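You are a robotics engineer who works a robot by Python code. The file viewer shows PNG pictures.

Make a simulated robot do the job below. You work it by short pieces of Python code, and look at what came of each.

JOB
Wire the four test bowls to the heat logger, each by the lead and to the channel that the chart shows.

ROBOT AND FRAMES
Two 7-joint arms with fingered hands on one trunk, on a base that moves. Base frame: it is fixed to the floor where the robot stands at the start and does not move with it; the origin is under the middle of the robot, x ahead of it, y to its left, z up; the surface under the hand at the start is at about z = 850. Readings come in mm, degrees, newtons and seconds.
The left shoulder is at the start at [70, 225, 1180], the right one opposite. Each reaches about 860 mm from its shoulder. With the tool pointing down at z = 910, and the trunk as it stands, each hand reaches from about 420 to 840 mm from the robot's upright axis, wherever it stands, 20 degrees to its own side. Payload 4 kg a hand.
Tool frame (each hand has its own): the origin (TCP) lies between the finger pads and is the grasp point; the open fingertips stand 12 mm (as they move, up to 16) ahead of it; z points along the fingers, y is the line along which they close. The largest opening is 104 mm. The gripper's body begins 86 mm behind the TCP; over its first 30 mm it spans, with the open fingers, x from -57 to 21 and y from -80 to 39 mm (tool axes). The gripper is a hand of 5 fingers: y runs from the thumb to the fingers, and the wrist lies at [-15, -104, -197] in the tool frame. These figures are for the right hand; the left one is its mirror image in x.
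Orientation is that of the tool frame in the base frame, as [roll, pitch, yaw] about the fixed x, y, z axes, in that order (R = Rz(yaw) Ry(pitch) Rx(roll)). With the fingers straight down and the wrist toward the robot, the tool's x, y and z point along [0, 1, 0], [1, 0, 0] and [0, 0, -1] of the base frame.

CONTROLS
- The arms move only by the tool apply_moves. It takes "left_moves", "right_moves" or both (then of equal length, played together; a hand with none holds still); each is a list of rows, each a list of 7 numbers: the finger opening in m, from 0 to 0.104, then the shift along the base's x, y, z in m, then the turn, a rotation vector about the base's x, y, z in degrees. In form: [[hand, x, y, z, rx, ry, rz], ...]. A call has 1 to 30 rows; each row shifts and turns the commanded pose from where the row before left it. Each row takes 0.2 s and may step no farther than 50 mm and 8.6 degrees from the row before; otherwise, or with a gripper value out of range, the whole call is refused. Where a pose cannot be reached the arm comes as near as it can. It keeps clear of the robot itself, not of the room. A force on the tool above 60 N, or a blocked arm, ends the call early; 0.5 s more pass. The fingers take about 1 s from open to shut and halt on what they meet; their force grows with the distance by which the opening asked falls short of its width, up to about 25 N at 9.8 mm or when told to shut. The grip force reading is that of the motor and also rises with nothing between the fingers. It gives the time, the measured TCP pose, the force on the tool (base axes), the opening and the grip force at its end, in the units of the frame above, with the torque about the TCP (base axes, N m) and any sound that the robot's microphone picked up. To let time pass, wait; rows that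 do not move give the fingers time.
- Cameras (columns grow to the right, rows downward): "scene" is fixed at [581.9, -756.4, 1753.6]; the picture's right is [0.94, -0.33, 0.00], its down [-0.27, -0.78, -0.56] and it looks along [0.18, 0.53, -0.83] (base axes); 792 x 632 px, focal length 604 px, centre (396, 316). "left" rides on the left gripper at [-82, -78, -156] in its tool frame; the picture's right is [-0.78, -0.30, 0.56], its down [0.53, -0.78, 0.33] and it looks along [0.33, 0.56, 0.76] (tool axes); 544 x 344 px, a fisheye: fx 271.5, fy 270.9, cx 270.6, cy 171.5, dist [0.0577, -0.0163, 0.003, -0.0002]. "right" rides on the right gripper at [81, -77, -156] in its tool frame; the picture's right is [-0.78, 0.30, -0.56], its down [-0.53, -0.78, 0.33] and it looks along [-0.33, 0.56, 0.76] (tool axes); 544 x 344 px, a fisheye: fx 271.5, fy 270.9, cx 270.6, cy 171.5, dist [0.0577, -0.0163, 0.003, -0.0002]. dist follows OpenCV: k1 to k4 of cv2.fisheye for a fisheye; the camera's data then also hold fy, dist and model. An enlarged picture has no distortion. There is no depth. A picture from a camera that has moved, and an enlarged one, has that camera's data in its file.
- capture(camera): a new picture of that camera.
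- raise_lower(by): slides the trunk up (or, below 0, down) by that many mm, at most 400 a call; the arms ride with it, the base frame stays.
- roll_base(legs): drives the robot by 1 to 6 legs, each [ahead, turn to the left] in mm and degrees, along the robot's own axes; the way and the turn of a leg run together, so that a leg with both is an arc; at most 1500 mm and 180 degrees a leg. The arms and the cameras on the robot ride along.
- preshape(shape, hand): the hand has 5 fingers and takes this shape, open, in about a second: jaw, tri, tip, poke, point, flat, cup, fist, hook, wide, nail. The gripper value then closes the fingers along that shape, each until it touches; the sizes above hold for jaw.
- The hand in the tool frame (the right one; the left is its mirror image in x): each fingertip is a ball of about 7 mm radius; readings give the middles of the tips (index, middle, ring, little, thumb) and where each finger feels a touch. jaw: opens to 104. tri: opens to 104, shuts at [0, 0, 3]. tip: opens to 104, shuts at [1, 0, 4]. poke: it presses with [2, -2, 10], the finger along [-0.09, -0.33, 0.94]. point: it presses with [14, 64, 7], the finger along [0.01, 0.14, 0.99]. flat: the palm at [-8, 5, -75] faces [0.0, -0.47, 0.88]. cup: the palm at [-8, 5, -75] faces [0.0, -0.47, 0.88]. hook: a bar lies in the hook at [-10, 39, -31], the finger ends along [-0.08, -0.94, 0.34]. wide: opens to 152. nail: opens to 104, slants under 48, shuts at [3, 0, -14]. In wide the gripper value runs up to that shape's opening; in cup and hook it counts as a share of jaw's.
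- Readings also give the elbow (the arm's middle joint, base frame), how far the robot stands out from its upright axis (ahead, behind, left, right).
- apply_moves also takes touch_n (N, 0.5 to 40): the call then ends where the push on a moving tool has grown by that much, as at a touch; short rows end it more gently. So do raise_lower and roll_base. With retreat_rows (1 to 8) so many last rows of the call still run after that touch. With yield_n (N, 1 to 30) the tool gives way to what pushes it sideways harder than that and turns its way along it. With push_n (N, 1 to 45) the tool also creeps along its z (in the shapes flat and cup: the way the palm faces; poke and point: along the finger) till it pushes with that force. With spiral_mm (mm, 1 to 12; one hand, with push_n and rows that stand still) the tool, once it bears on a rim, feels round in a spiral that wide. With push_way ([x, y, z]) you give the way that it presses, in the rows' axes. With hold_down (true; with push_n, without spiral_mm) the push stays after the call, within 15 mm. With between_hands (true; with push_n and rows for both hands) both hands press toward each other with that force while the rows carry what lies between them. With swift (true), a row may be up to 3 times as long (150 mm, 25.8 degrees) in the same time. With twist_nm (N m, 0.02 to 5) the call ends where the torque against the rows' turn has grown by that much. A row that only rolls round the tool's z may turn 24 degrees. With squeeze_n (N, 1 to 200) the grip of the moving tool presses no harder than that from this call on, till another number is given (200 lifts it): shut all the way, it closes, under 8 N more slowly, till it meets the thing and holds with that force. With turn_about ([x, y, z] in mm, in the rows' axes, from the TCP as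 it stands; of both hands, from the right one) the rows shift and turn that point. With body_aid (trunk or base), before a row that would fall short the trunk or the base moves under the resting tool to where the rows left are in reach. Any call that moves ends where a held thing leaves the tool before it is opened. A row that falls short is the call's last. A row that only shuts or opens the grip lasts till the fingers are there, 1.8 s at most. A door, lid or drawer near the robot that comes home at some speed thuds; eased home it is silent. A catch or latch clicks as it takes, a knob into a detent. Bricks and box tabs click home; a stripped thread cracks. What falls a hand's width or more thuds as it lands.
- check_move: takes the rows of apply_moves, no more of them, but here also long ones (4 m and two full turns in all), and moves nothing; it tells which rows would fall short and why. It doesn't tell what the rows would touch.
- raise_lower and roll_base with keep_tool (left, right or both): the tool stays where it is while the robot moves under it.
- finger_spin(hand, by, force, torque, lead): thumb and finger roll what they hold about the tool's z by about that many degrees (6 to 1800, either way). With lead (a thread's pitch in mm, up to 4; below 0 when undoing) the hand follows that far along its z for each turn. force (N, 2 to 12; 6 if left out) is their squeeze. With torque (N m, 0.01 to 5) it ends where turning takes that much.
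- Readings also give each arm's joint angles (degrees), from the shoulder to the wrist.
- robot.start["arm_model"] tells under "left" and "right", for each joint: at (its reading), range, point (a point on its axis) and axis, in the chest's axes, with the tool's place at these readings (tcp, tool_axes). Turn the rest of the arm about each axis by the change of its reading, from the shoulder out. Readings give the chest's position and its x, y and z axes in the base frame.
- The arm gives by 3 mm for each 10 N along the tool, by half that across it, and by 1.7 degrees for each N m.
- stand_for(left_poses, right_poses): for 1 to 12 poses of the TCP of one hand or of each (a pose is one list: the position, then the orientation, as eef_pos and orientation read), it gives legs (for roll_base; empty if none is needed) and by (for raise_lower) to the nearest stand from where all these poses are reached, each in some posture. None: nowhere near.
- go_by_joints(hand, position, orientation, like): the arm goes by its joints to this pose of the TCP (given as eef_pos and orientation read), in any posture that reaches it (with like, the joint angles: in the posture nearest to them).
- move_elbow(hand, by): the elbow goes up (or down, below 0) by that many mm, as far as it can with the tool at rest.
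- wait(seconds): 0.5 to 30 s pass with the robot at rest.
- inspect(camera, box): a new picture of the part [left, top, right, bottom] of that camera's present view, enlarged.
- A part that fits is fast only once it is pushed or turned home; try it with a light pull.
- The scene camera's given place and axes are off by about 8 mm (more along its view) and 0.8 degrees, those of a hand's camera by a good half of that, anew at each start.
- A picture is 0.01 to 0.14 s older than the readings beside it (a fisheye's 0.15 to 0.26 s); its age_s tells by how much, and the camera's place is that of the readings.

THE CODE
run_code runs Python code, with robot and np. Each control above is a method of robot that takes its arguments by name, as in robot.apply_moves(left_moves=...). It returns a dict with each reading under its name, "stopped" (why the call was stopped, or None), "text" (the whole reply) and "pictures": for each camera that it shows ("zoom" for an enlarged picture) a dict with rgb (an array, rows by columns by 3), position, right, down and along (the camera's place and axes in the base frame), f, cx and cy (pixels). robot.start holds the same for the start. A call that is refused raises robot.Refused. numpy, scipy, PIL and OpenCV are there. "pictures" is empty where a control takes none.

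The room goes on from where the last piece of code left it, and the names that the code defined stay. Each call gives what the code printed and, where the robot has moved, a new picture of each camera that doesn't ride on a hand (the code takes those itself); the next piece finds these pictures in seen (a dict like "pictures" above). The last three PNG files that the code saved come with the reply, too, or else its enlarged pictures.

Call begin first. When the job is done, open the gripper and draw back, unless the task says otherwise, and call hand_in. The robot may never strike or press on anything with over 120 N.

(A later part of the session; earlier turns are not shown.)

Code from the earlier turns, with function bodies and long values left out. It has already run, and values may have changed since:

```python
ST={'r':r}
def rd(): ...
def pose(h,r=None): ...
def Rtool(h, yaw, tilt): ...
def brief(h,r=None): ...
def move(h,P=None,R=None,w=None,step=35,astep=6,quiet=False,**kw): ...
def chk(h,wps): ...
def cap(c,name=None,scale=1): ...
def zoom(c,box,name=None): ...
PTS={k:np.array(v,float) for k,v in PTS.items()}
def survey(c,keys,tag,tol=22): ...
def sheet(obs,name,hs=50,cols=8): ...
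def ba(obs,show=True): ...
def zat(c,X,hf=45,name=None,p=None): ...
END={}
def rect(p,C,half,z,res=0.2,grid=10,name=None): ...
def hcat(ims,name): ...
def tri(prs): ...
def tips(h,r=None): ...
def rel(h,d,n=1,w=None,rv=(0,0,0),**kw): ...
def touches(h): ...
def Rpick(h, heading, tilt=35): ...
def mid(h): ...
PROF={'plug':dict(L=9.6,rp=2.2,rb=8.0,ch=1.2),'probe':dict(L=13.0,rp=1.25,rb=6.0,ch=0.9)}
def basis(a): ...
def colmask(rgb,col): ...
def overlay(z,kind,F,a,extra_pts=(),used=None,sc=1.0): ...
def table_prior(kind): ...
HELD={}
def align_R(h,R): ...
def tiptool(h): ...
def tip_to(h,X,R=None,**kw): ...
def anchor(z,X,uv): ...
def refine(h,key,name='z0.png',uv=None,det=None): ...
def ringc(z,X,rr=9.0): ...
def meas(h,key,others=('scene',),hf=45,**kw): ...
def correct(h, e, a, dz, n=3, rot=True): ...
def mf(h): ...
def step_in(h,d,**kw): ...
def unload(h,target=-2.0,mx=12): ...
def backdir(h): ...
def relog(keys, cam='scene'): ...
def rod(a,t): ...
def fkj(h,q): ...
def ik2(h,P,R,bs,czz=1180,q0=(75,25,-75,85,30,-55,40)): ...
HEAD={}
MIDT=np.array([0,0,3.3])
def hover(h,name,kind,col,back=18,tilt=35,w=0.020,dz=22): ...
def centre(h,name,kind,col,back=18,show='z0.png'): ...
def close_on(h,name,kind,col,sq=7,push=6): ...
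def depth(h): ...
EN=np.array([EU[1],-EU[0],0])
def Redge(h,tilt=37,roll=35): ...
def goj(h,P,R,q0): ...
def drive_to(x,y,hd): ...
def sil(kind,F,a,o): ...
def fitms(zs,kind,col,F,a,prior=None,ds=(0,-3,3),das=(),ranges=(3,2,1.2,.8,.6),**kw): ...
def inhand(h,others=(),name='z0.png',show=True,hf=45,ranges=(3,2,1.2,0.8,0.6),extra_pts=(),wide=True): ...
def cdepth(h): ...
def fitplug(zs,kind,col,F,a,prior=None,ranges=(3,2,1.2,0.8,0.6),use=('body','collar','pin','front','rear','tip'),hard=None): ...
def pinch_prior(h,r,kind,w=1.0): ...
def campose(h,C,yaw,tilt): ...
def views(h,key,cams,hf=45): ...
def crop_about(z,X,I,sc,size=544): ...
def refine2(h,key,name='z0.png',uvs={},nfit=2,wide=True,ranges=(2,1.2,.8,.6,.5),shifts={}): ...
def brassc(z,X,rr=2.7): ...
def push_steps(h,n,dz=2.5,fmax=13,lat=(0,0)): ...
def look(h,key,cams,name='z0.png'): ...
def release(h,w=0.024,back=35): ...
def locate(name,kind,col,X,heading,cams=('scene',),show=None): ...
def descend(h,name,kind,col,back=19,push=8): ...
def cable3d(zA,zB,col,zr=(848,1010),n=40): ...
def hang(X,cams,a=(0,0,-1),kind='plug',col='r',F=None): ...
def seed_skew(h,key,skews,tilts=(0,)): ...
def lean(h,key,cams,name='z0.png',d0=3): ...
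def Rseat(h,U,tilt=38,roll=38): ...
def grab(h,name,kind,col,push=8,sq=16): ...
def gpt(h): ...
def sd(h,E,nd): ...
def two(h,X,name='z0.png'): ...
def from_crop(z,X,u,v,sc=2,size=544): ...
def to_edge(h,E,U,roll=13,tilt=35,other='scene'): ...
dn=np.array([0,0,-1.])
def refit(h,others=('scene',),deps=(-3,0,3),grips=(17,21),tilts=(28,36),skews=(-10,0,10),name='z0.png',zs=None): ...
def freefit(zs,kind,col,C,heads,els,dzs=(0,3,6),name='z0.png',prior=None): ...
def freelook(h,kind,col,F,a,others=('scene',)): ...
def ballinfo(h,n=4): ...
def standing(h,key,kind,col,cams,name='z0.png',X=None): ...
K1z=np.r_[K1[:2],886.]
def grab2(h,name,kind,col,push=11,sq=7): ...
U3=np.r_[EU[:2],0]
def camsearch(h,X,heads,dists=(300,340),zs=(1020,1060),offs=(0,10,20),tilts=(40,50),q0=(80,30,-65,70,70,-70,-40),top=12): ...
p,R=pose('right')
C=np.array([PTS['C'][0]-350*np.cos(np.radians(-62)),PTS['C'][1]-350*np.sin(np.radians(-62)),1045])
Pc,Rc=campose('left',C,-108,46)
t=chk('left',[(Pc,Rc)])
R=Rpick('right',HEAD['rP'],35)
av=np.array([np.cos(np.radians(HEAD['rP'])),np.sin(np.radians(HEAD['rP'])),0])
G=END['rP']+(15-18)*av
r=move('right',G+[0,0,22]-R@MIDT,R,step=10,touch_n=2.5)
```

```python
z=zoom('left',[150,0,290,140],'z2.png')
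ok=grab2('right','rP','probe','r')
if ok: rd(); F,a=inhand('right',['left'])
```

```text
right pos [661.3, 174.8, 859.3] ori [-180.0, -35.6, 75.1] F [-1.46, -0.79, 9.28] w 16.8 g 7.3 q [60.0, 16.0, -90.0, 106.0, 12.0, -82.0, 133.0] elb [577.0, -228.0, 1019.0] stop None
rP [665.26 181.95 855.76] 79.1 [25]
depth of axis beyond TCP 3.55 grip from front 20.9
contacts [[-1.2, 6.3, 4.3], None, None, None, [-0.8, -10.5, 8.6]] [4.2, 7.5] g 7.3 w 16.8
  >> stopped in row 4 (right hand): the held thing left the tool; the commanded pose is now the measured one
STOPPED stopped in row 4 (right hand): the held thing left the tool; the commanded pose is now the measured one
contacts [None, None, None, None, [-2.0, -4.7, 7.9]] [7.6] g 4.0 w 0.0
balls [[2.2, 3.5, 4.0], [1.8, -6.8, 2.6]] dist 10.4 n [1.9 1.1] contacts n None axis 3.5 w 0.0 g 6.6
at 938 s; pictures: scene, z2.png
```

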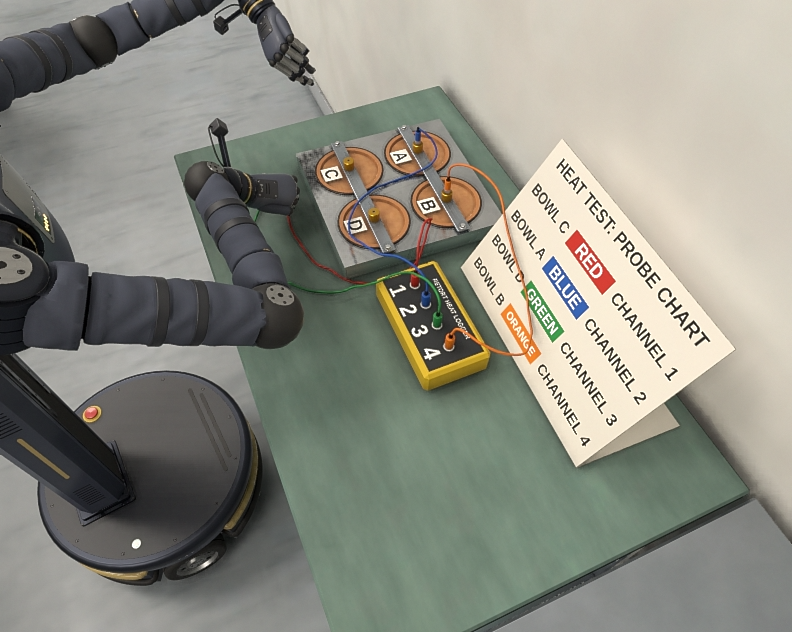

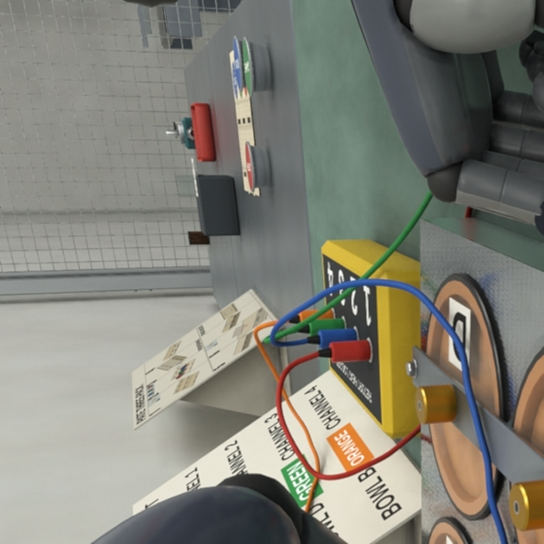

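```python
def grab3(h,name,kind,col,push=11,sq=14,sq2=6):
    rel(h,(0,0,0),n=5,w=0.0,push_n=push,push_way=[0,0,-1],squeeze_n=sq); brief(h)
    F,a,ims=locate(name,kind,col,END[name],HEAD[name],cams=(h,)); hcat(ims,'z1.png')
    p,R=pose(h); HELD[h]=dict(kind=kind,col=col,F=R.T@(F-p),a=R.T@a); depth(h); cdepth(h)
    rel(h,(0,0,0),n=3,squeeze_n=sq2); cdepth(h)
    r=rel(h,(0,0,16),n=6); cdepth(h)
    t=ST['r'].get(h+'_touch')
    if r['stopped'] or not t or not (t[0] and t[4]): print('NOT HELD'); return False
    ballinfo(h,2); return bool(ST['r'].get(h+'_touch'))
rel('right',(0,0,12),n=3); rel('right',(0,0,0),n=2,w=0.018); rd()
F,a,ims=locate('rP','probe','r',END['rP'],HEAD['rP'],cams=('right',),show='z2.png')
R=Rpick('right',HEAD['rP'],35); av=np.array([np.cos(np.radians(HEAD['rP'])),np.sin(np.radians(HEAD['rP'])),0])
G=END['rP']+(15-18)*av; G[2]=859.5
move('right',G+[0,0,22]-R@MIDT,R,step=10,quiet=True); rd()
d,F,a=descend('right','rP','probe','r',back=18,push=10)
ok=grab3('right','rP','probe','r')
if ok: rd(); F,a=inhand('right',['left'])
```

```text
rP [666.97 182.34 855.8 ] 85.2 [5]
rP [660.21 186.62 855.8 ] 75.2 [10]
offset [-5.91  4.63  0.  ] z 883.4
rP [655.06 181.05 855.78] 84.2 [36]
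offset [-5.9  -4.12  0.  ] z 873.7
  >> stopped in row 8 (right hand): the force on the tool changed by as much as was asked; the commanded pose now lies on the row's line, as far along as the tool got
STOPPED stopped in row 8 (right hand): the force on the tool changed by as much as was asked; the commanded pose now lies on the row's line, as far along as the tool got
right pos [654.1, 177.8, 861.3] ori [180.0, -35.4, 85.2] F [0.25, -0.92, 8.41] w 18.7 g 0.0 q [61.0, 20.0, -89.0, 108.0, 14.0, -73.0, 125.0] elb [576.0, -249.0, 1023.0] stop None
{'right_touch': [[-4.9, 16.4, 10.4], None, None, None, [-5.2, -18.7, 10.5]]}
rP [654.81 180.9  855.75] 84.7 [57]
offset [ 0.27 -1.79  0.  ] z 861.3
right pos [655.7, 178.9, 862.3] ori [179.9, -35.5, 85.3] F [0.87, -1.09, 10.53] w 1.2 g 5.2 q [61.0, 20.0, -89.0, 108.0, 14.0, -73.0, 125.0] elb [574.0, -249.0, 1027.0] stop None
rP [651.73 181.99 855.8 ] 97.4 [36]
depth of axis beyond TCP 6.5 grip from front 16.7
contacts [[0.0, 3.7, 5.4], None, None, None, [-0.3, -9.7, 7.3]] [4.4, 6.1] g 5.2 w 1.2
contacts [[0.2, 3.8, 6.4], None, None, None, [-1.3, -9.2, 7.4]] [5.1, 6.8] g 5.6 w 0.0
  >> stopped in row 6 (right hand): the held thing left the tool; the commanded pose is now the measured one
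STOPPED stopped in row 6 (right hand): the held thing left the tool; the commanded pose is now the measured one
contacts None [] g 3.5 w 0.0
NOT HELD
at 953 s; pictures: scene, z2.png, z0.png, z1.png
```

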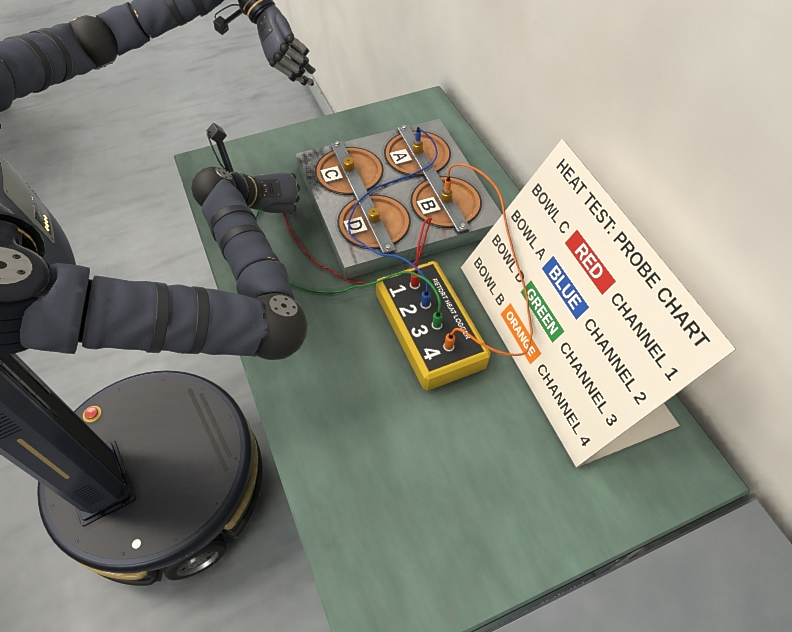

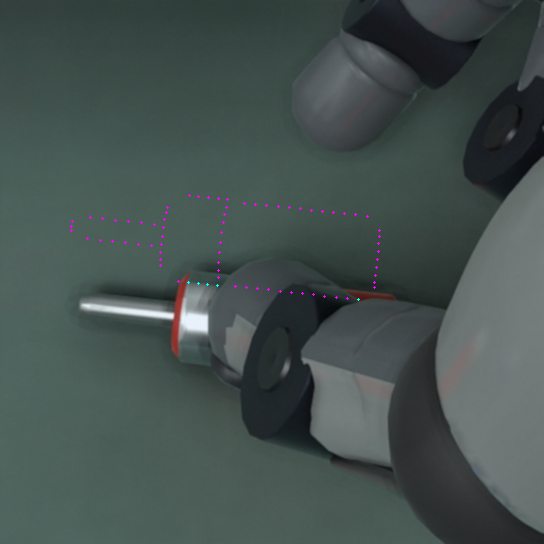

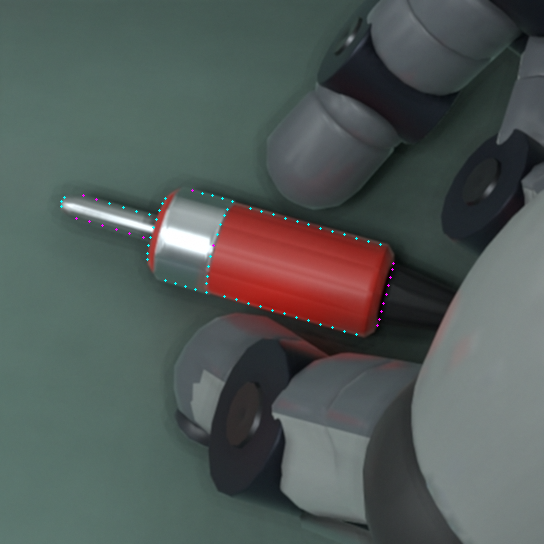

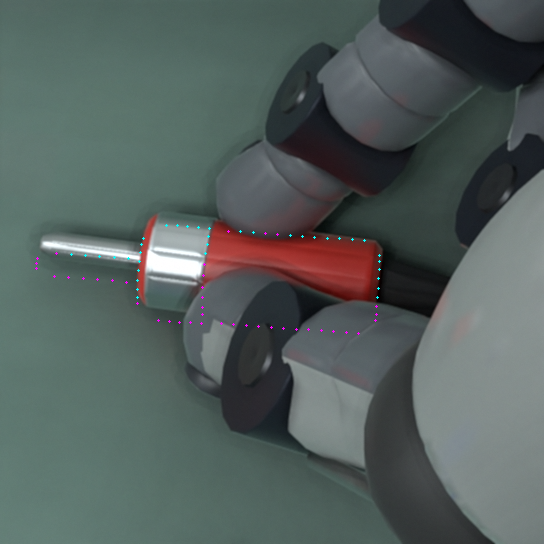

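```python
def findnear(h,name,kind,col,rng=(-8,0,8),hds=(-10,0,10),show='z2.png'):
    X=END[name].copy(); z=zat(h,X,45); best=None
    for dx in rng:
        for dh in hds:
            hd=HEAD[name]+dh; a=np.array([np.cos(np.radians(hd)),np.sin(np.radians(hd)),0]); nrm=np.array([a[1],-a[0],0])
            F=np.r_[X[:2],850+PROF[kind]['rb']]+15*a+dx*nrm
            F,a,used=fitms([z],kind,col,F,a,table_prior(kind),ds=(0,-4,4),ranges=(5,3,2,1.2,.8,.6)); n=used[0].sum()
            if best is None or n>best[0]: best=(n,F,a,used)
    n,F,a,used=best; END[name]=F-15*a; HEAD[name]=np.degrees(np.arctan2(a[1],a[0])); print(name,END[name],round(HEAD[name],1),n)
    hcat([overlay(z,kind,F,a,(),used[0])],show); return n
rel('right',(0,0,10),n=3); rel('right',(-4,0,0),n=2,w=0.022); rel('right',(0,0,0),n=2); rd()
n=findnear('right','rP','probe','r')
```

```text
rP [651.09 179.84 855.76] 85.8 48
at 957 s; pictures: scene, z2.png
```

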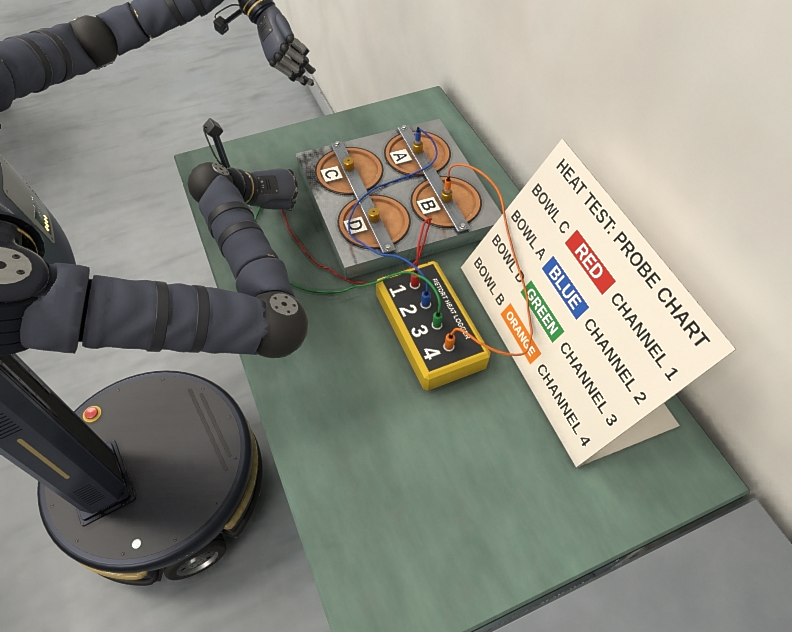

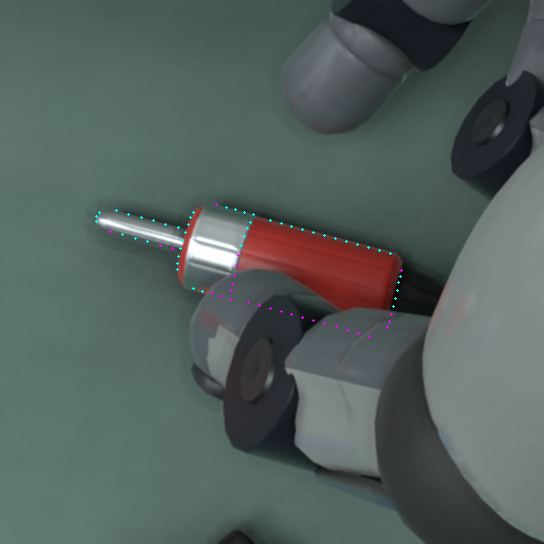

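```python
def pick4(h,name,kind,col,back=18,push=11,sq=7,bias=1.0):
    rel(h,(0,0,0),n=1,squeeze_n=sq)
    yv=pose(h)[1][:,1].copy(); yv[2]=0
    d,F,a=centre(h,name,kind,col,back,show='z1.png')
    z=pose(h)[0][2]; rel(h,(d+bias*yv)*0.8+[0,0,872-z],n=3); rd()
    d,F,a=centre(h,name,kind,col,back,show='z1.png'); d=d+bias*yv
    if np.linalg.norm(d)>0.8: rel(h,d*0.7,n=1)
    rel(h,(0,0,-16),n=8,touch_n=2)
    rel(h,(0,0,0),n=9,push_n=push,push_way=[0,0,-1]); brief(h); print(touches(h))
    d,F,a=centre(h,name,kind,col,back,show='z1.png')
    rel(h,(0,0,0),n=6,w=0.0,push_n=push,push_way=[0,0,-1],squeeze_n=sq); brief(h)
    F,a,ims=locate(name,kind,col,END[name],HEAD[name],cams=(h,)); hcat(ims,'z2.png')
    p,R=pose(h); HELD[h]=dict(kind=kind,col=col,F=R.T@(F-p)+[0,0,0],a=R.T@a); depth(h); cdepth(h)
    for i in range(5):
        r=rel(h,(0,0,2.2),n=3); print(round(pose(h)[0][2],1),round(mf(h)[2],1),end=' '); cdepth(h)
        if r['stopped']: return False
    r=rel(h,(0,0,6),n=3); cdepth(h)
    t=ST['r'].get(h+'_touch')
    if r['stopped'] or not t or not (t[0] and t[4]): print('NOT HELD'); return False
    ballinfo(h,2); return bool(ST['r'].get(h+'_touch'))
ok=pick4('right','rP','probe','r')
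if ok: rd(); F,a=inhand('right',[])
```

```text
rP [651.08 179.84 855.75] 85.8 [49]
offset [-0.99 -2.53  0.  ] z 881.6
rP [651.11 180.67 855.72] 85.9 [68]
offset [-0.06 -0.81  0.  ] z 872.5
  >> stopped in row 7 (right hand): the force on the tool changed by as much as was asked; the commanded pose now lies on the row's line, as far along as the tool got
STOPPED stopped in row 7 (right hand): the force on the tool changed by as much as was asked; the commanded pose now lies on the row's line, as far along as the tool got
right pos [651.4, 174.5, 862.0] ori [179.9, -35.5, 85.4] F [0.5, -0.96, 9.75] w 18.6 g 0.1 q [59.0, 21.0, -88.0, 109.0, 13.0, -73.0, 124.0] elb [574.0, -250.0, 1020.0] stop None
{'right_touch': [[-5.0, 19.2, 12.0], None, None, None, [-5.6, -21.1, 12.1]]}
rP [650.09 181.14 855.76] 86.2 [62]
offset [-1.67  1.73  0.  ] z 862.0
right pos [652.4, 173.7, 860.8] ori [179.8, -35.4, 85.3] F [0.59, -0.88, 10.31] w 7.6 g 7.2 q [59.0, 21.0, -88.0, 109.0, 13.0, -73.0, 124.0] elb [574.0, -250.0, 1020.0] stop None
rP [649.22 179.72 855.79] 85.5 [47]
depth of axis beyond TCP 5.0 grip from front 18.8
contacts [[-1.6, 5.8, 6.7], None, None, None, [-0.6, -10.0, 8.2]] [6.4, 7.0] g 7.2 w 7.6
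861.2 7.5 contacts [[-0.9, 6.0, 7.1], None, None, None, [0.2, -7.2, 6.1]] [6.3, 4.9] g 6.4 w 5.9
861.3 4.8 contacts [[-0.2, 5.2, 6.8], None, None, None, [-0.7, -6.6, 5.0]] [5.7, 4.5] g 6.4 w 5.7
861.1 0.8 contacts [[-0.2, 4.2, 4.8], None, None, None, [-0.5, -7.2, 5.1]] [4.0, 4.4] g 2.4 w 7.7
863.5 0.1 contacts [[0.1, 3.7, 5.1], None, None, None, [0.6, -6.6, 5.1]] [4.1, 3.8] g 3.0 w 8.0
866.1 2.6 contacts [[-0.8, 1.8, 6.6], None, None, None, [-0.9, -4.5, 5.3]] [5.8, 4.8] g 3.9 w 3.4
  >> stopped in row 3 (right hand): the held thing left the tool; the commanded pose is now the measured one
STOPPED stopped in row 3 (right hand): the held thing left the tool; the commanded pose is now the measured one
contacts None [] g 6.6 w 0.0
NOT HELD
at 971 s; pictures: scene, z1.png, z2.png
```

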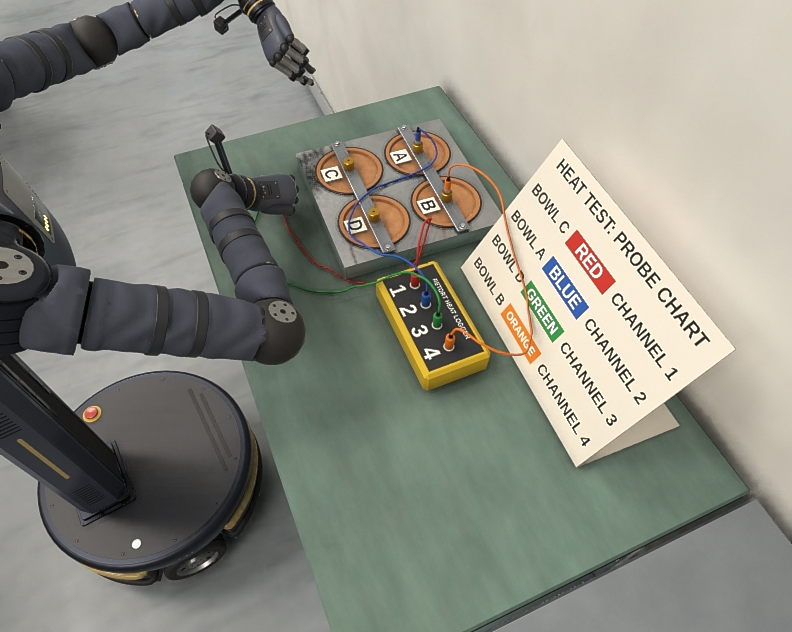

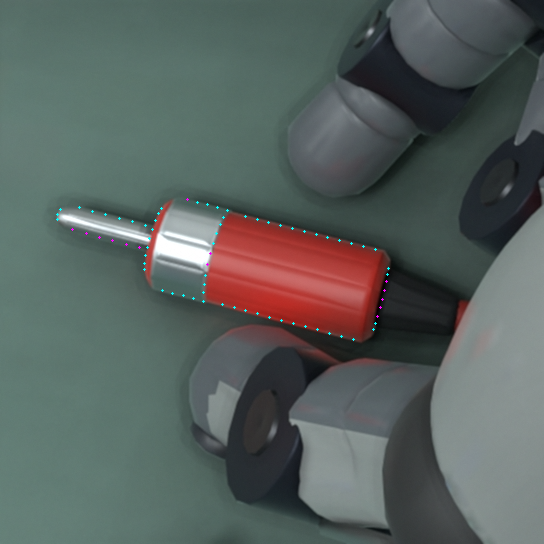

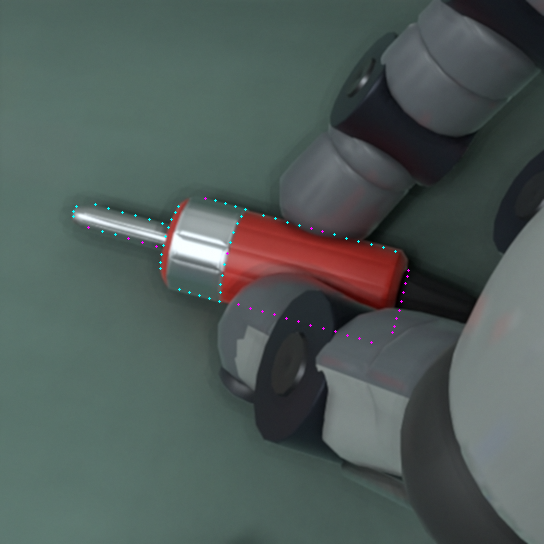

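```python
def pick5(h,name,kind,col,back=18,push=11,sq=7,sq2=3.5,bias=0.5,w=0.020,push0=10):
    rel(h,(0,0,0),n=1,squeeze_n=18,w=w)
    yv=pose(h)[1][:,1].copy(); yv[2]=0
    d,F,a=centre(h,name,kind,col,back,show='z1.png')
    z=pose(h)[0][2]; rel(h,(d+bias*yv)*0.8+[0,0,872-z],n=3); rd()
    d,F,a=centre(h,name,kind,col,back,show='z1.png'); d=d+bias*yv
    if np.linalg.norm(d)>0.8: rel(h,d*0.7,n=1)
    rel(h,(0,0,-16),n=8,touch_n=2)
    rel(h,(0,0,0),n=8,push_n=push0,push_way=[0,0,-1]); brief(h); print(touches(h))
    d,F,a=centre(h,name,kind,col,back,show='z1.png')
    rel(h,(0,0,0),n=5,w=0.0,push_n=push,push_way=[0,0,-1],squeeze_n=sq); brief(h)
    F,a,ims=locate(name,kind,col,END[name],HEAD[name],cams=(h,)); hcat(ims,'z2.png')
    p,R=pose(h); HELD[h]=dict(kind=kind,col=col,F=R.T@(F-p),a=R.T@a); depth(h); cdepth(h)
    r=rel(h,(0,0,5),n=2,squeeze_n=sq2); print(round(pose(h)[0][2],1),round(mf(h)[2],1),end=' '); cdepth(h)
    r=rel(h,(0,0,11),n=3); cdepth(h)
    t=ST['r'].get(h+'_touch')
    if r['stopped'] or not t or not (t[0] and t[4]): print('NOT HELD'); return False
    return True
def reopen(h,name,kind,col,w=0.020):
    z=pose(h)[0][2]; rel(h,(0,0,884-z),n=3); rel(h,(0,0,0),n=3,w=w); rd()
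    n=findnear(h,name,kind,col,show='z0.png')
    R=Rpick(h,HEAD[name],35); av=np.array([np.cos(np.radians(HEAD[name])),np.sin(np.radians(HEAD[name])),0])
    G=END[name]+(15-18)*av; G[2]=859.5
    if n>25: move(h,G+[0,0,22]-R@MIDT,R,step=10,quiet=True); rd()
    return n>25
ok=False
if reopen('right','rP','probe','r'): ok=pick5('right','rP','probe','r')
print(ok)
```

```text
rP [651.39 179.33 855.77] 86.1 47
rP [650.71 179.59 855.78] 86.2 [42]
offset [-1.61  0.01  0.  ] z 885.0
rP [651.18 178.   855.72] 86.2 [54]
offset [ 0.56 -2.19  0.  ] z 871.1
  >> stopped in row 7 (right hand): the force on the tool changed by as much as was asked; the commanded pose now lies on the row's line, as far along as the tool got
STOPPED stopped in row 7 (right hand): the force on the tool changed by as much as was asked; the commanded pose now lies on the row's line, as far along as the tool got
right pos [651.7, 171.9, 861.2] ori [179.9, -35.4, 86.2] F [-0.65, -1.23, 8.92] w 18.2 g 0.1 q [59.0, 21.0, -87.0, 109.0, 13.0, -72.0, 122.0] elb [573.0, -255.0, 1017.0] stop None
{'right_touch': [[-4.9, 16.9, 10.5], None, None, None, [-4.8, -18.2, 10.9]]}
rP [651.35 180.62 855.76] 86.1 [60]
offset [-0.68  3.82  0.  ] z 861.2
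right pos [651.3, 171.9, 861.1] ori [179.7, -35.3, 86.4] F [0.89, -1.23, 10.26] w 5.3 g 6.9 q [59.0, 21.0, -87.0, 109.0, 13.0, -72.0, 122.0] elb [572.0, -256.0, 1018.0] stop None
rP [648.85 180.3  855.8 ] 86.2 [51]
depth of axis beyond TCP 5.3 grip from front 21.3
contacts [[-0.7, 7.1, 8.0], None, None, None, [-0.4, -10.0, 7.7]] [6.9, 6.5] g 6.9 w 5.3
862.2 2.6 contacts [[0.1, 5.3, 7.6], None, None, None, [-1.1, -8.9, 6.6]] [6.1, 6.0] g 3.9 w 3.4
contacts [[0.0, 3.4, 4.3], None, None, None, [-0.2, -7.9, 5.0]] [3.5, 4.2] g 3.1 w 4.7
True
at 987 s; pictures: scene, z0.png, z1.png, z2.png
```

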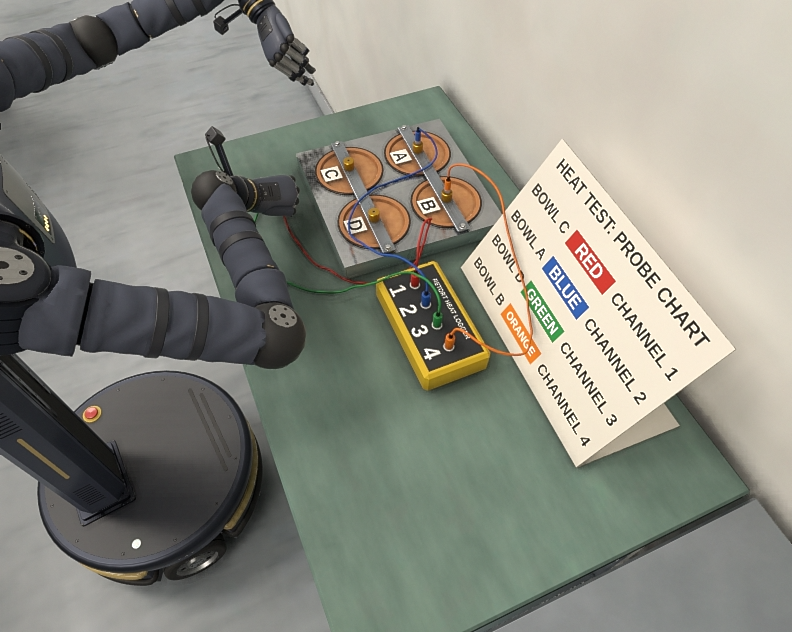

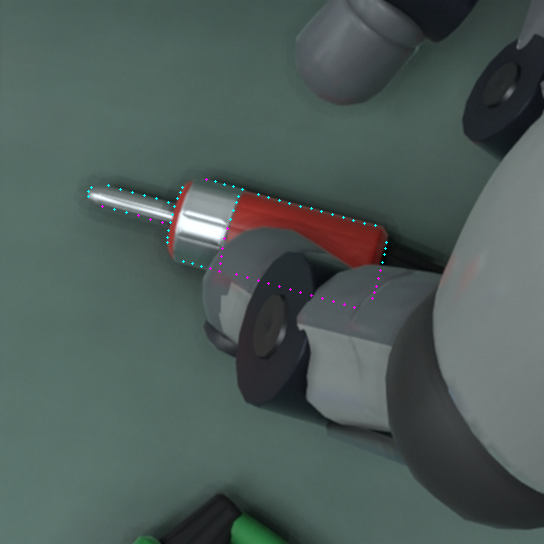

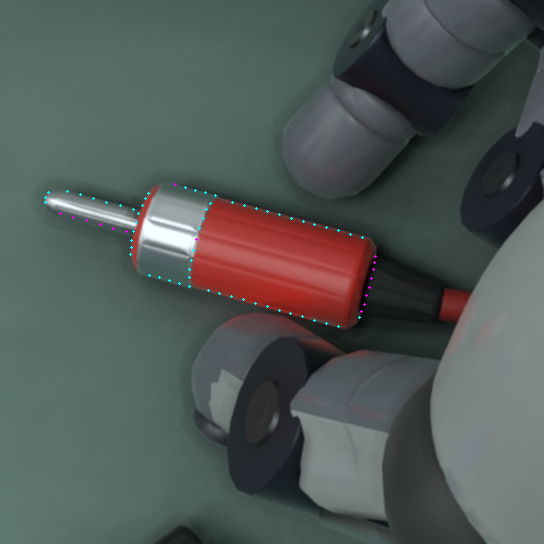

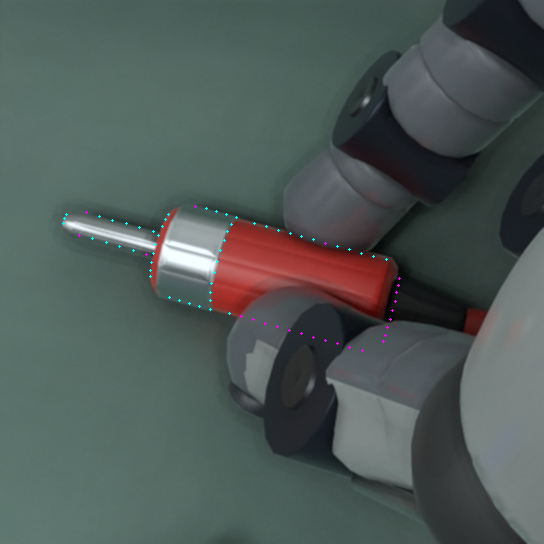

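```python
cdepth('right')
if ST['r'].get('right_touch'):
    H=HELD['right']; H['F']=H['F']+np.array([-0.3,1.0,0.4])
    r=rel('right',(18,20,36),n=4,squeeze_n=3); cdepth('right')
    if ST['r'].get('right_touch') and not r['stopped']:
        Eb=K1z+U3*292+np.r_[EN[:2],0]*3.0
        Rs=Rseat('right',U3,35,21); N=np.array([U3[1],-U3[0],0])
        r=move('right',Eb+[0,0,5.8+7]-Rs@gpt('right'),Rs,step=10,astep=4,quiet=True); cdepth('right'); rd()
        F,a=inhand('right',['left']); p,R=pose('right'); G=p+R@gpt('right'); print('in',(G-Eb)@N,'above',G[2]-5.8-886)
```

```text
contacts [[0.0, 3.4, 4.3], None, None, None, [-0.2, -7.9, 5.0]] [3.5, 4.2] g 3.1 w 4.7
contacts [[-0.4, 2.9, 5.6], None, None, None, [0.2, -8.6, 4.9]] [4.8, 3.9] g 4.2 w 5.1
contacts [[1.8, 4.1, 5.5], None, None, None, [-0.1, -7.5, 4.9]] [3.5, 4.1] g 3.0 w 2.1
in hand F [16.44 -1.76 17.74] a [ 0.83 -0.01  0.55] tilt 33.4 | world tip [714.03 266.4  898.94] a [-0.07  1.    0.02] [51, 48]
depth of axis beyond TCP 5.77 grip from front 21.7
in -0.17361652378203624 above 6.346389629319674
at 991 s; pictures: scene, z0.png
```

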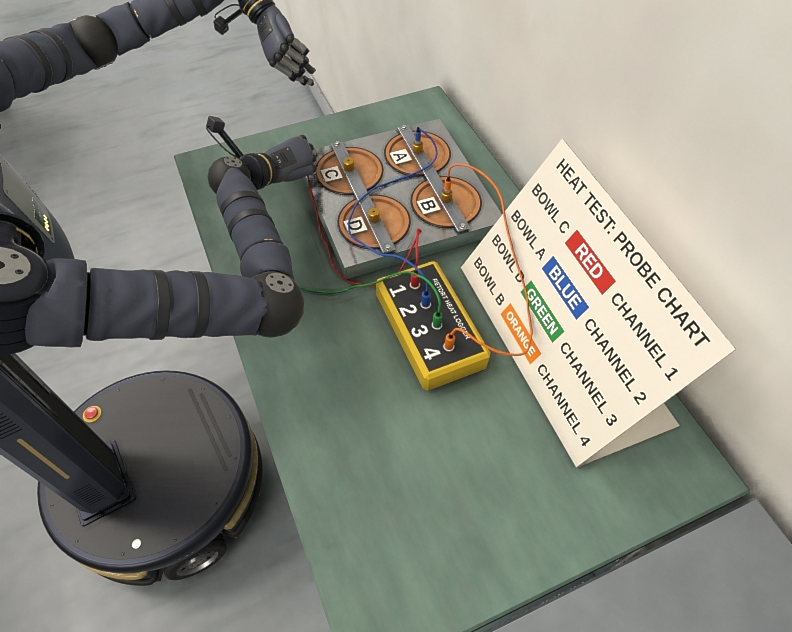

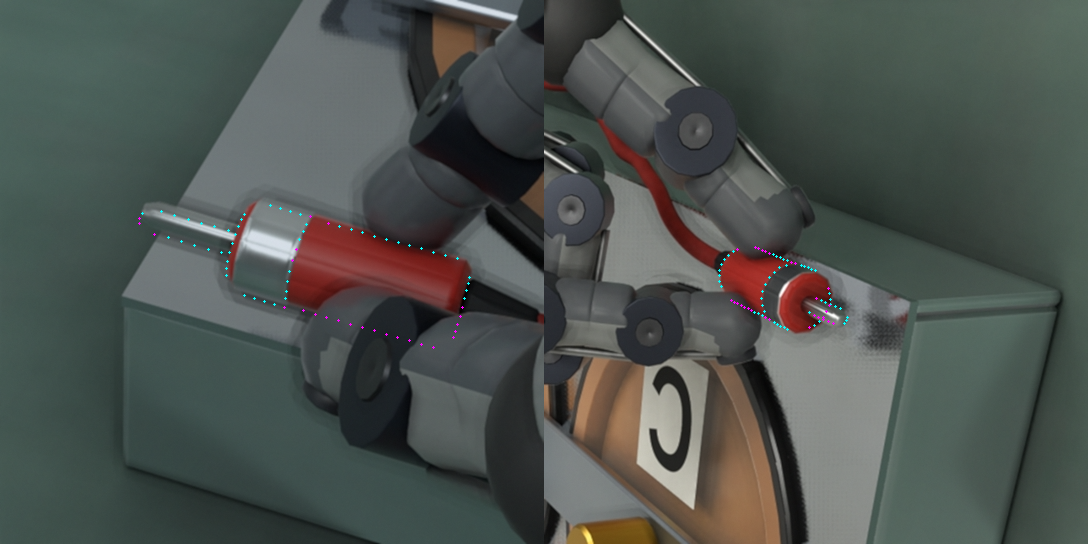

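```python
print(pose('right')[0])
rel('right',-N*0.8+[0,0,-4.5],n=2,squeeze_n=1.5)
rel('right',(0,0,-6),n=6,touch_n=1.0); sd('right',Eb,dn)
for i in range(9):
    step_in('right',(0,0,-1.0)); sd('right',Eb,dn)
    if mf('right')[2]>6 or pose('right')[0][2]-886<8.0: break
ballinfo('right',3)
F,a=inhand('right',['left'])
```

```text
[715.8 229.  904. ]
  >> stopped in row 4 (right hand): the force on the tool changed by as much as was asked; the commanded pose now lies on the row's line, as far along as the tool got
STOPPED stopped in row 4 (right hand): the force on the tool changed by as much as was asked; the commanded pose now lies on the row's line, as far along as the tool got
TCP along push -12.9 F along 1.3 | contacts [[0.0, 4.2, 6.4], None, None, None, [-0.3, -7.1, 4.9]] [5.3, 4.3] g 1.5 w 2.3
z [714.8 227.9 898.5] F [-0.03 -0.14  2.16] w 2.5 g 1.5
TCP along push -12.5 F along 2.2 | contacts [[0.5, 4.1, 5.3], None, None, None, [0.1, -7.6, 5.3]] [4.2, 4.4] g 1.5 w 2.5
z [714.9 228.  898.1] F [0.19 0.51 4.12] w 2.9 g 1.8
TCP along push -12.1 F along 4.1 | contacts [[0.2, 4.7, 6.4], None, None, None, [-0.3, -7.0, 4.9]] [5.2, 4.3] g 1.8 w 2.9
z [715.7 228.1 896. ] F [-0.37 -0.72  4.31] w 3.1 g 2.1
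TCP along push -10.0 F along 4.3 | contacts [[0.4, 3.6, 6.7], None, None, None, [-0.2, -7.6, 5.2]] [5.4, 4.5] g 2.1 w 3.1
z [714.6 228.5 897.2] F [-0.13 -0.82  5.43] w 3.0 g 2.0
TCP along push -11.2 F along 5.4 | contacts [[0.0, 4.8, 6.1], None, None, None, [0.0, -6.8, 5.2]] [5.1, 4.3] g 2.0 w 3.0
z [713.8 228.5 896.9] F [0.3  0.64 5.55] w 4.4 g 1.3
TCP along push -10.9 F along 5.6 | contacts [[0.0, 5.6, 5.0], None, None, None, [0.1, -7.3, 4.9]] [4.2, 4.0] g 1.3 w 4.4
z [716.9 228.8 893.1] F [ 0.35 -0.09  3.43] w 4.4 g 1.1
TCP along push -7.1 F along 3.4 | contacts [[-2.9, 8.9, 7.8], None, None, None, [0.3, -7.1, 1.7]] [8.1, 1.3] g 1.1 w 4.4
balls [[0.7, 10.6, 5.8], [0.3, -12.7, 3.1]] dist 23.5 n [4.5 2.4] contacts n [8.1 1.8] axis 5.8 w 4.4 g 1.5
in hand F [16.51 -1.53 13.55] a [0.81 0.01 0.59] tilt 35.9 | world tip [714.8  263.84 890.96] a [-0.02  1.   -0.01] [56, 56]
depth of axis beyond TCP 1.29 grip from front 19.4
at 1001 s; pictures: scene, z0.png
```

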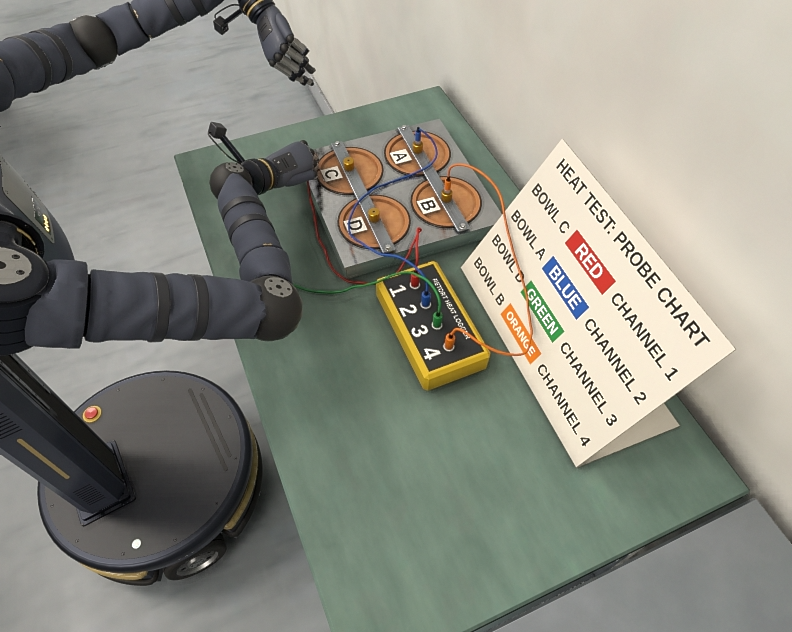

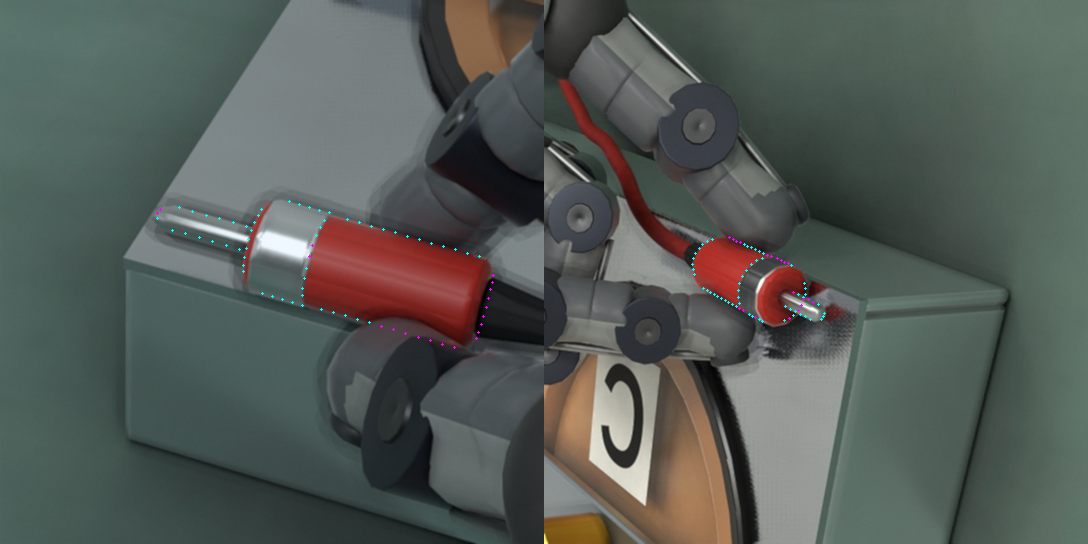

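```python
rel('right',(0,0,0),n=2,squeeze_n=6); ballinfo('right',2)
rel('right',(0,0,9),n=3); ballinfo('right',2)
rel('right',(0,0,0),n=2,squeeze_n=14); ballinfo('right',2)
rel('right',(0,0,0),n=2,squeeze_n=20); ballinfo('right',2)
for i in range(2):
    rel('right',(0,0,4),n=2); rel('right',(0,0,-4),n=2); rel('right',(0,0,0),n=4); ballinfo('right',2)
rd(); F,a=inhand('right',['left'])
```

```text
balls [[0.7, 10.6, 5.8], [-0.6, -11.3, 3.3]] dist 22.1 n [4.3 3. ] contacts n [6.6 1.4] axis 1.3 w 2.8 g 6.0
balls [[1.0, 7.8, 4.5], [1.1, -13.2, 2.5]] dist 21.1 n [3.1 1.4] contacts n [1.4 0.9] axis 1.3 w 4.1 g 2.6
balls [[1.0, 7.8, 4.5], [2.2, -12.8, 3.0]] dist 20.7 n [3.1 1.1] contacts n [1.1 0.6] axis 1.3 w 4.2 g 6.2
balls [[1.0, 7.8, 4.5], [2.6, -11.4, 2.8]] dist 19.3 n [3.1 0.7] contacts n [2.1 0.7] axis 1.3 w 2.5 g 8.7
balls [[1.0, 7.8, 4.5], [2.6, -11.4, 2.8]] dist 19.3 n [3.1 0.7] contacts n [1.4 0.3] axis 1.3 w 2.5 g 9.3
balls [[1.0, 7.8, 4.5], [0.7, -11.9, 3.7]] dist 19.7 n [3.1 2.6] contacts n [2.  1.4] axis 1.3 w 2.8 g 9.1
in hand F [19.07 -1.5  12.82] a [0.83 0.02 0.56] tilt 34.0 | world tip [712.8  264.97 901.85] a [-0.03  1.    0.03] [53, 57]
depth of axis beyond TCP -0.04 grip from front 21.1
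at 1013 s; pictures: scene, z0.png
```

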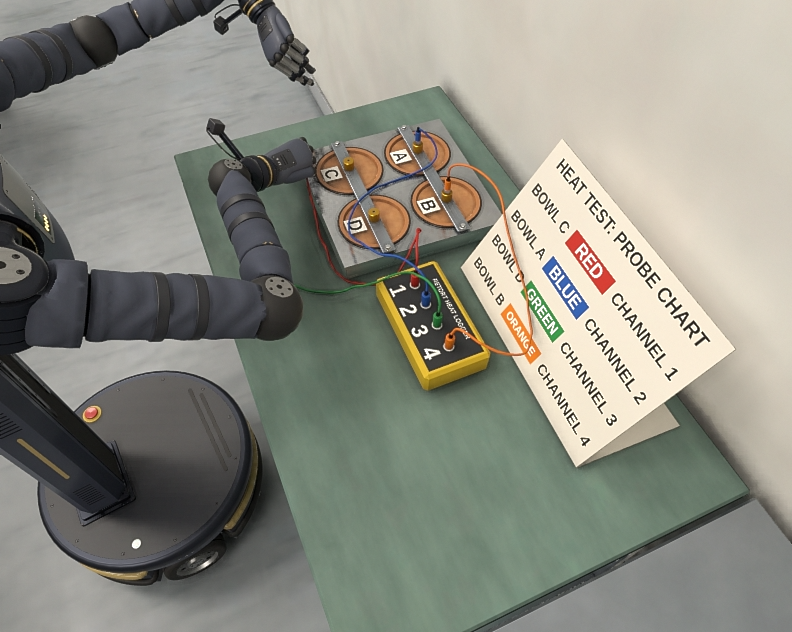

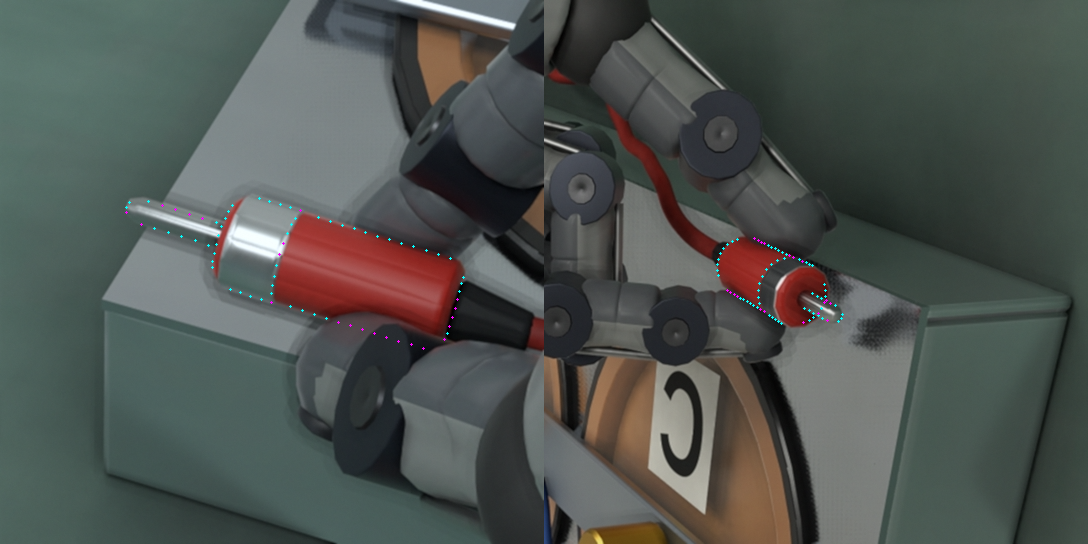

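```python
wp=[(np.array([705,215,950]),pose('right')[1]),(np.array([745,190,995]),Rtool('right',42,10)),(PTS['C']+[-15,0,85],Rtool('right',85,56))]
t=chk('right',wp+[(PTS['C']+[-2,0,15],Rtool('right',85,56))])
good='every row' in t
if good:
    for P_,R_ in wp:
        r=move('right',P_,R_,step=20,astep=5,quiet=True,squeeze_n=18); cdepth('right')
        if r['stopped'] or not r.get('right_touch'): good=False; break
if good:
    rd(); F,a=inhand('right',[],name='z1.png')
    tip_to('right',PTS['C']+[0,0,38],step=12,quiet=True)
    tip_to('right',PTS['C']+[0,0,12],step=7,touch_n=2); rd(); cdepth('right')
    views('right','C',['right','left']); seed_skew('right','C',(-6,0,6),(-4,0,4)); e,a=refine2('right','C')
```

```text
CHECK every row is in reach
right fingertips at the last pose, as now bent (base frame): [[807.0, 192.0, 923.0], [758.0, 186.0, 967.0], [762.0, 182.0, 984.0], [765.0, 181.0, 997.0], [803.0, 172.0, 924.0]]
right pos [702.5, 213.6, 948.3] ori [154.7, -32.4, 106.8] F [-0.3, -0.3, -0.9] w 2.8 g 8.0 q [66.0, 17.0, -87.0, 105.0, 2.0, -70.0, 115.0] elb [594.0, -227.0, 1053.0] stop None
   err 3.3 0.0
contacts [[2.5, 4.3, 4.2], None, None, None, [1.5, -6.2, 2.1]] [2.1, 0.9] g 8.0 w 2.8
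contacts [[2.1, 3.6, 3.0], None, None, None, [2.0, -6.6, 2.8]] [1.3, 1.2] g 8.3 w 4.1
contacts [[2.2, 4.5, 3.8], None, None, None, [0.9, -7.5, 1.4]] [1.9, 0.7] g 8.0 w 3.2
in hand F [21.79  1.65  8.39] a [0.88 0.07 0.47] tilt 28.0 | world tip [784.57 186.19 960.25] a [-0.1   0.08 -0.99] [58]
depth of axis beyond TCP -2.83 grip from front 21.7
right pos [807.1, 182.1, 962.9] ori [-171.6, 61.7, -177.5] F [-0.6, 0.8, -0.5] w 2.9 g 8.9 q [92.0, 11.0, -112.0, 90.0, 17.0, -52.0, 23.0] elb [614.0, -189.0, 1188.0] stop None
   err 1.9 0.2
contacts None [] g 0.1 w 0.0
seed 22 [23.2  -1.67  5.79] [ 0.93 -0.01  0.37]
anchor right [173.7 198.8] 23.9 [ 0.47 -1.76 -0.55]
anchor left [331.2 268. ] 30.6 [ 1.33  0.88 -0.39]
tip-hole [-4.53 -5.83 15.98] a [-0.1  -0.02 -0.99] [8, 14]
depth of axis beyond TCP -3.43 grip from front 19.3
at 1033 s; pictures: scene, z1.png, z0.png
```

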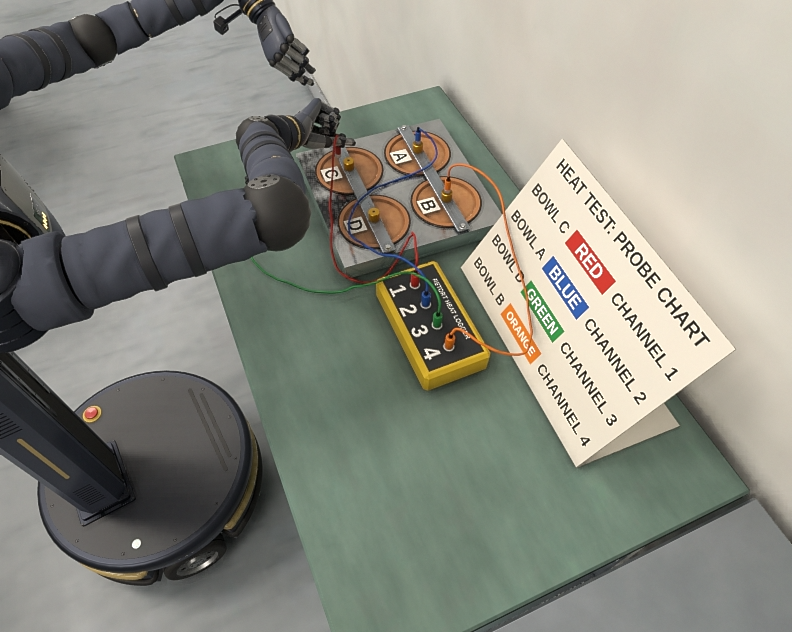

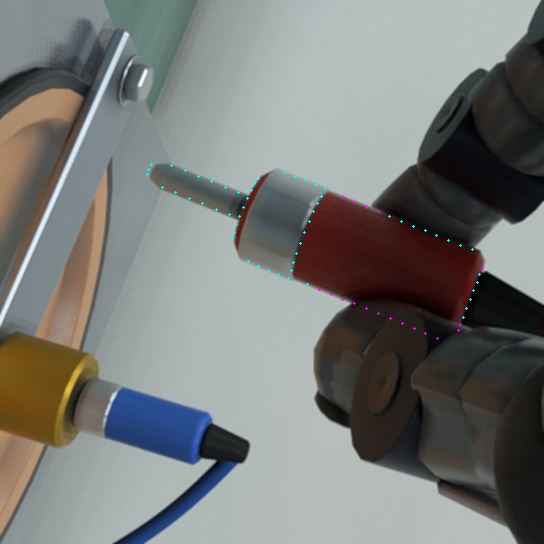

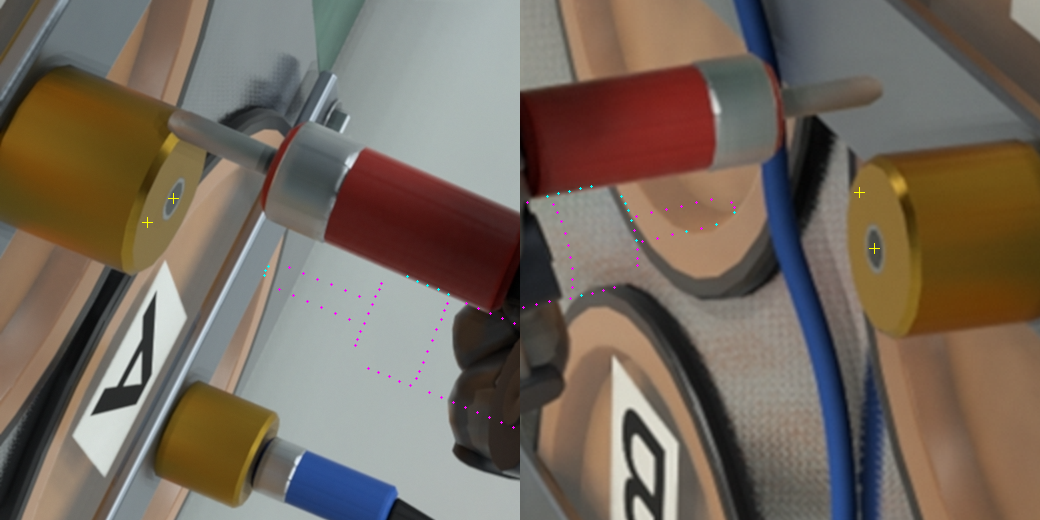

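```python
brief('right'); print(touches('right'))
cap('right','z0.png',1.6); 
p=pose('right')[0]
zat('left',p+[-20,0,-5],75,name='z1.png'); zat('scene',p+[-20,0,-5],60,name='z2.png')
```

```text
right pos [807.1, 182.2, 962.9] ori [-171.6, 61.7, -177.5] F [-0.06, 0.29, -0.25] w 0.0 g 0.1 q [92.0, 11.0, -112.0, 90.0, 17.0, -52.0, 23.0] elb [614.0, -189.0, 1188.0] stop None
{}
at 1038 s; pictures: z0.png, z1.png, z2.png
```

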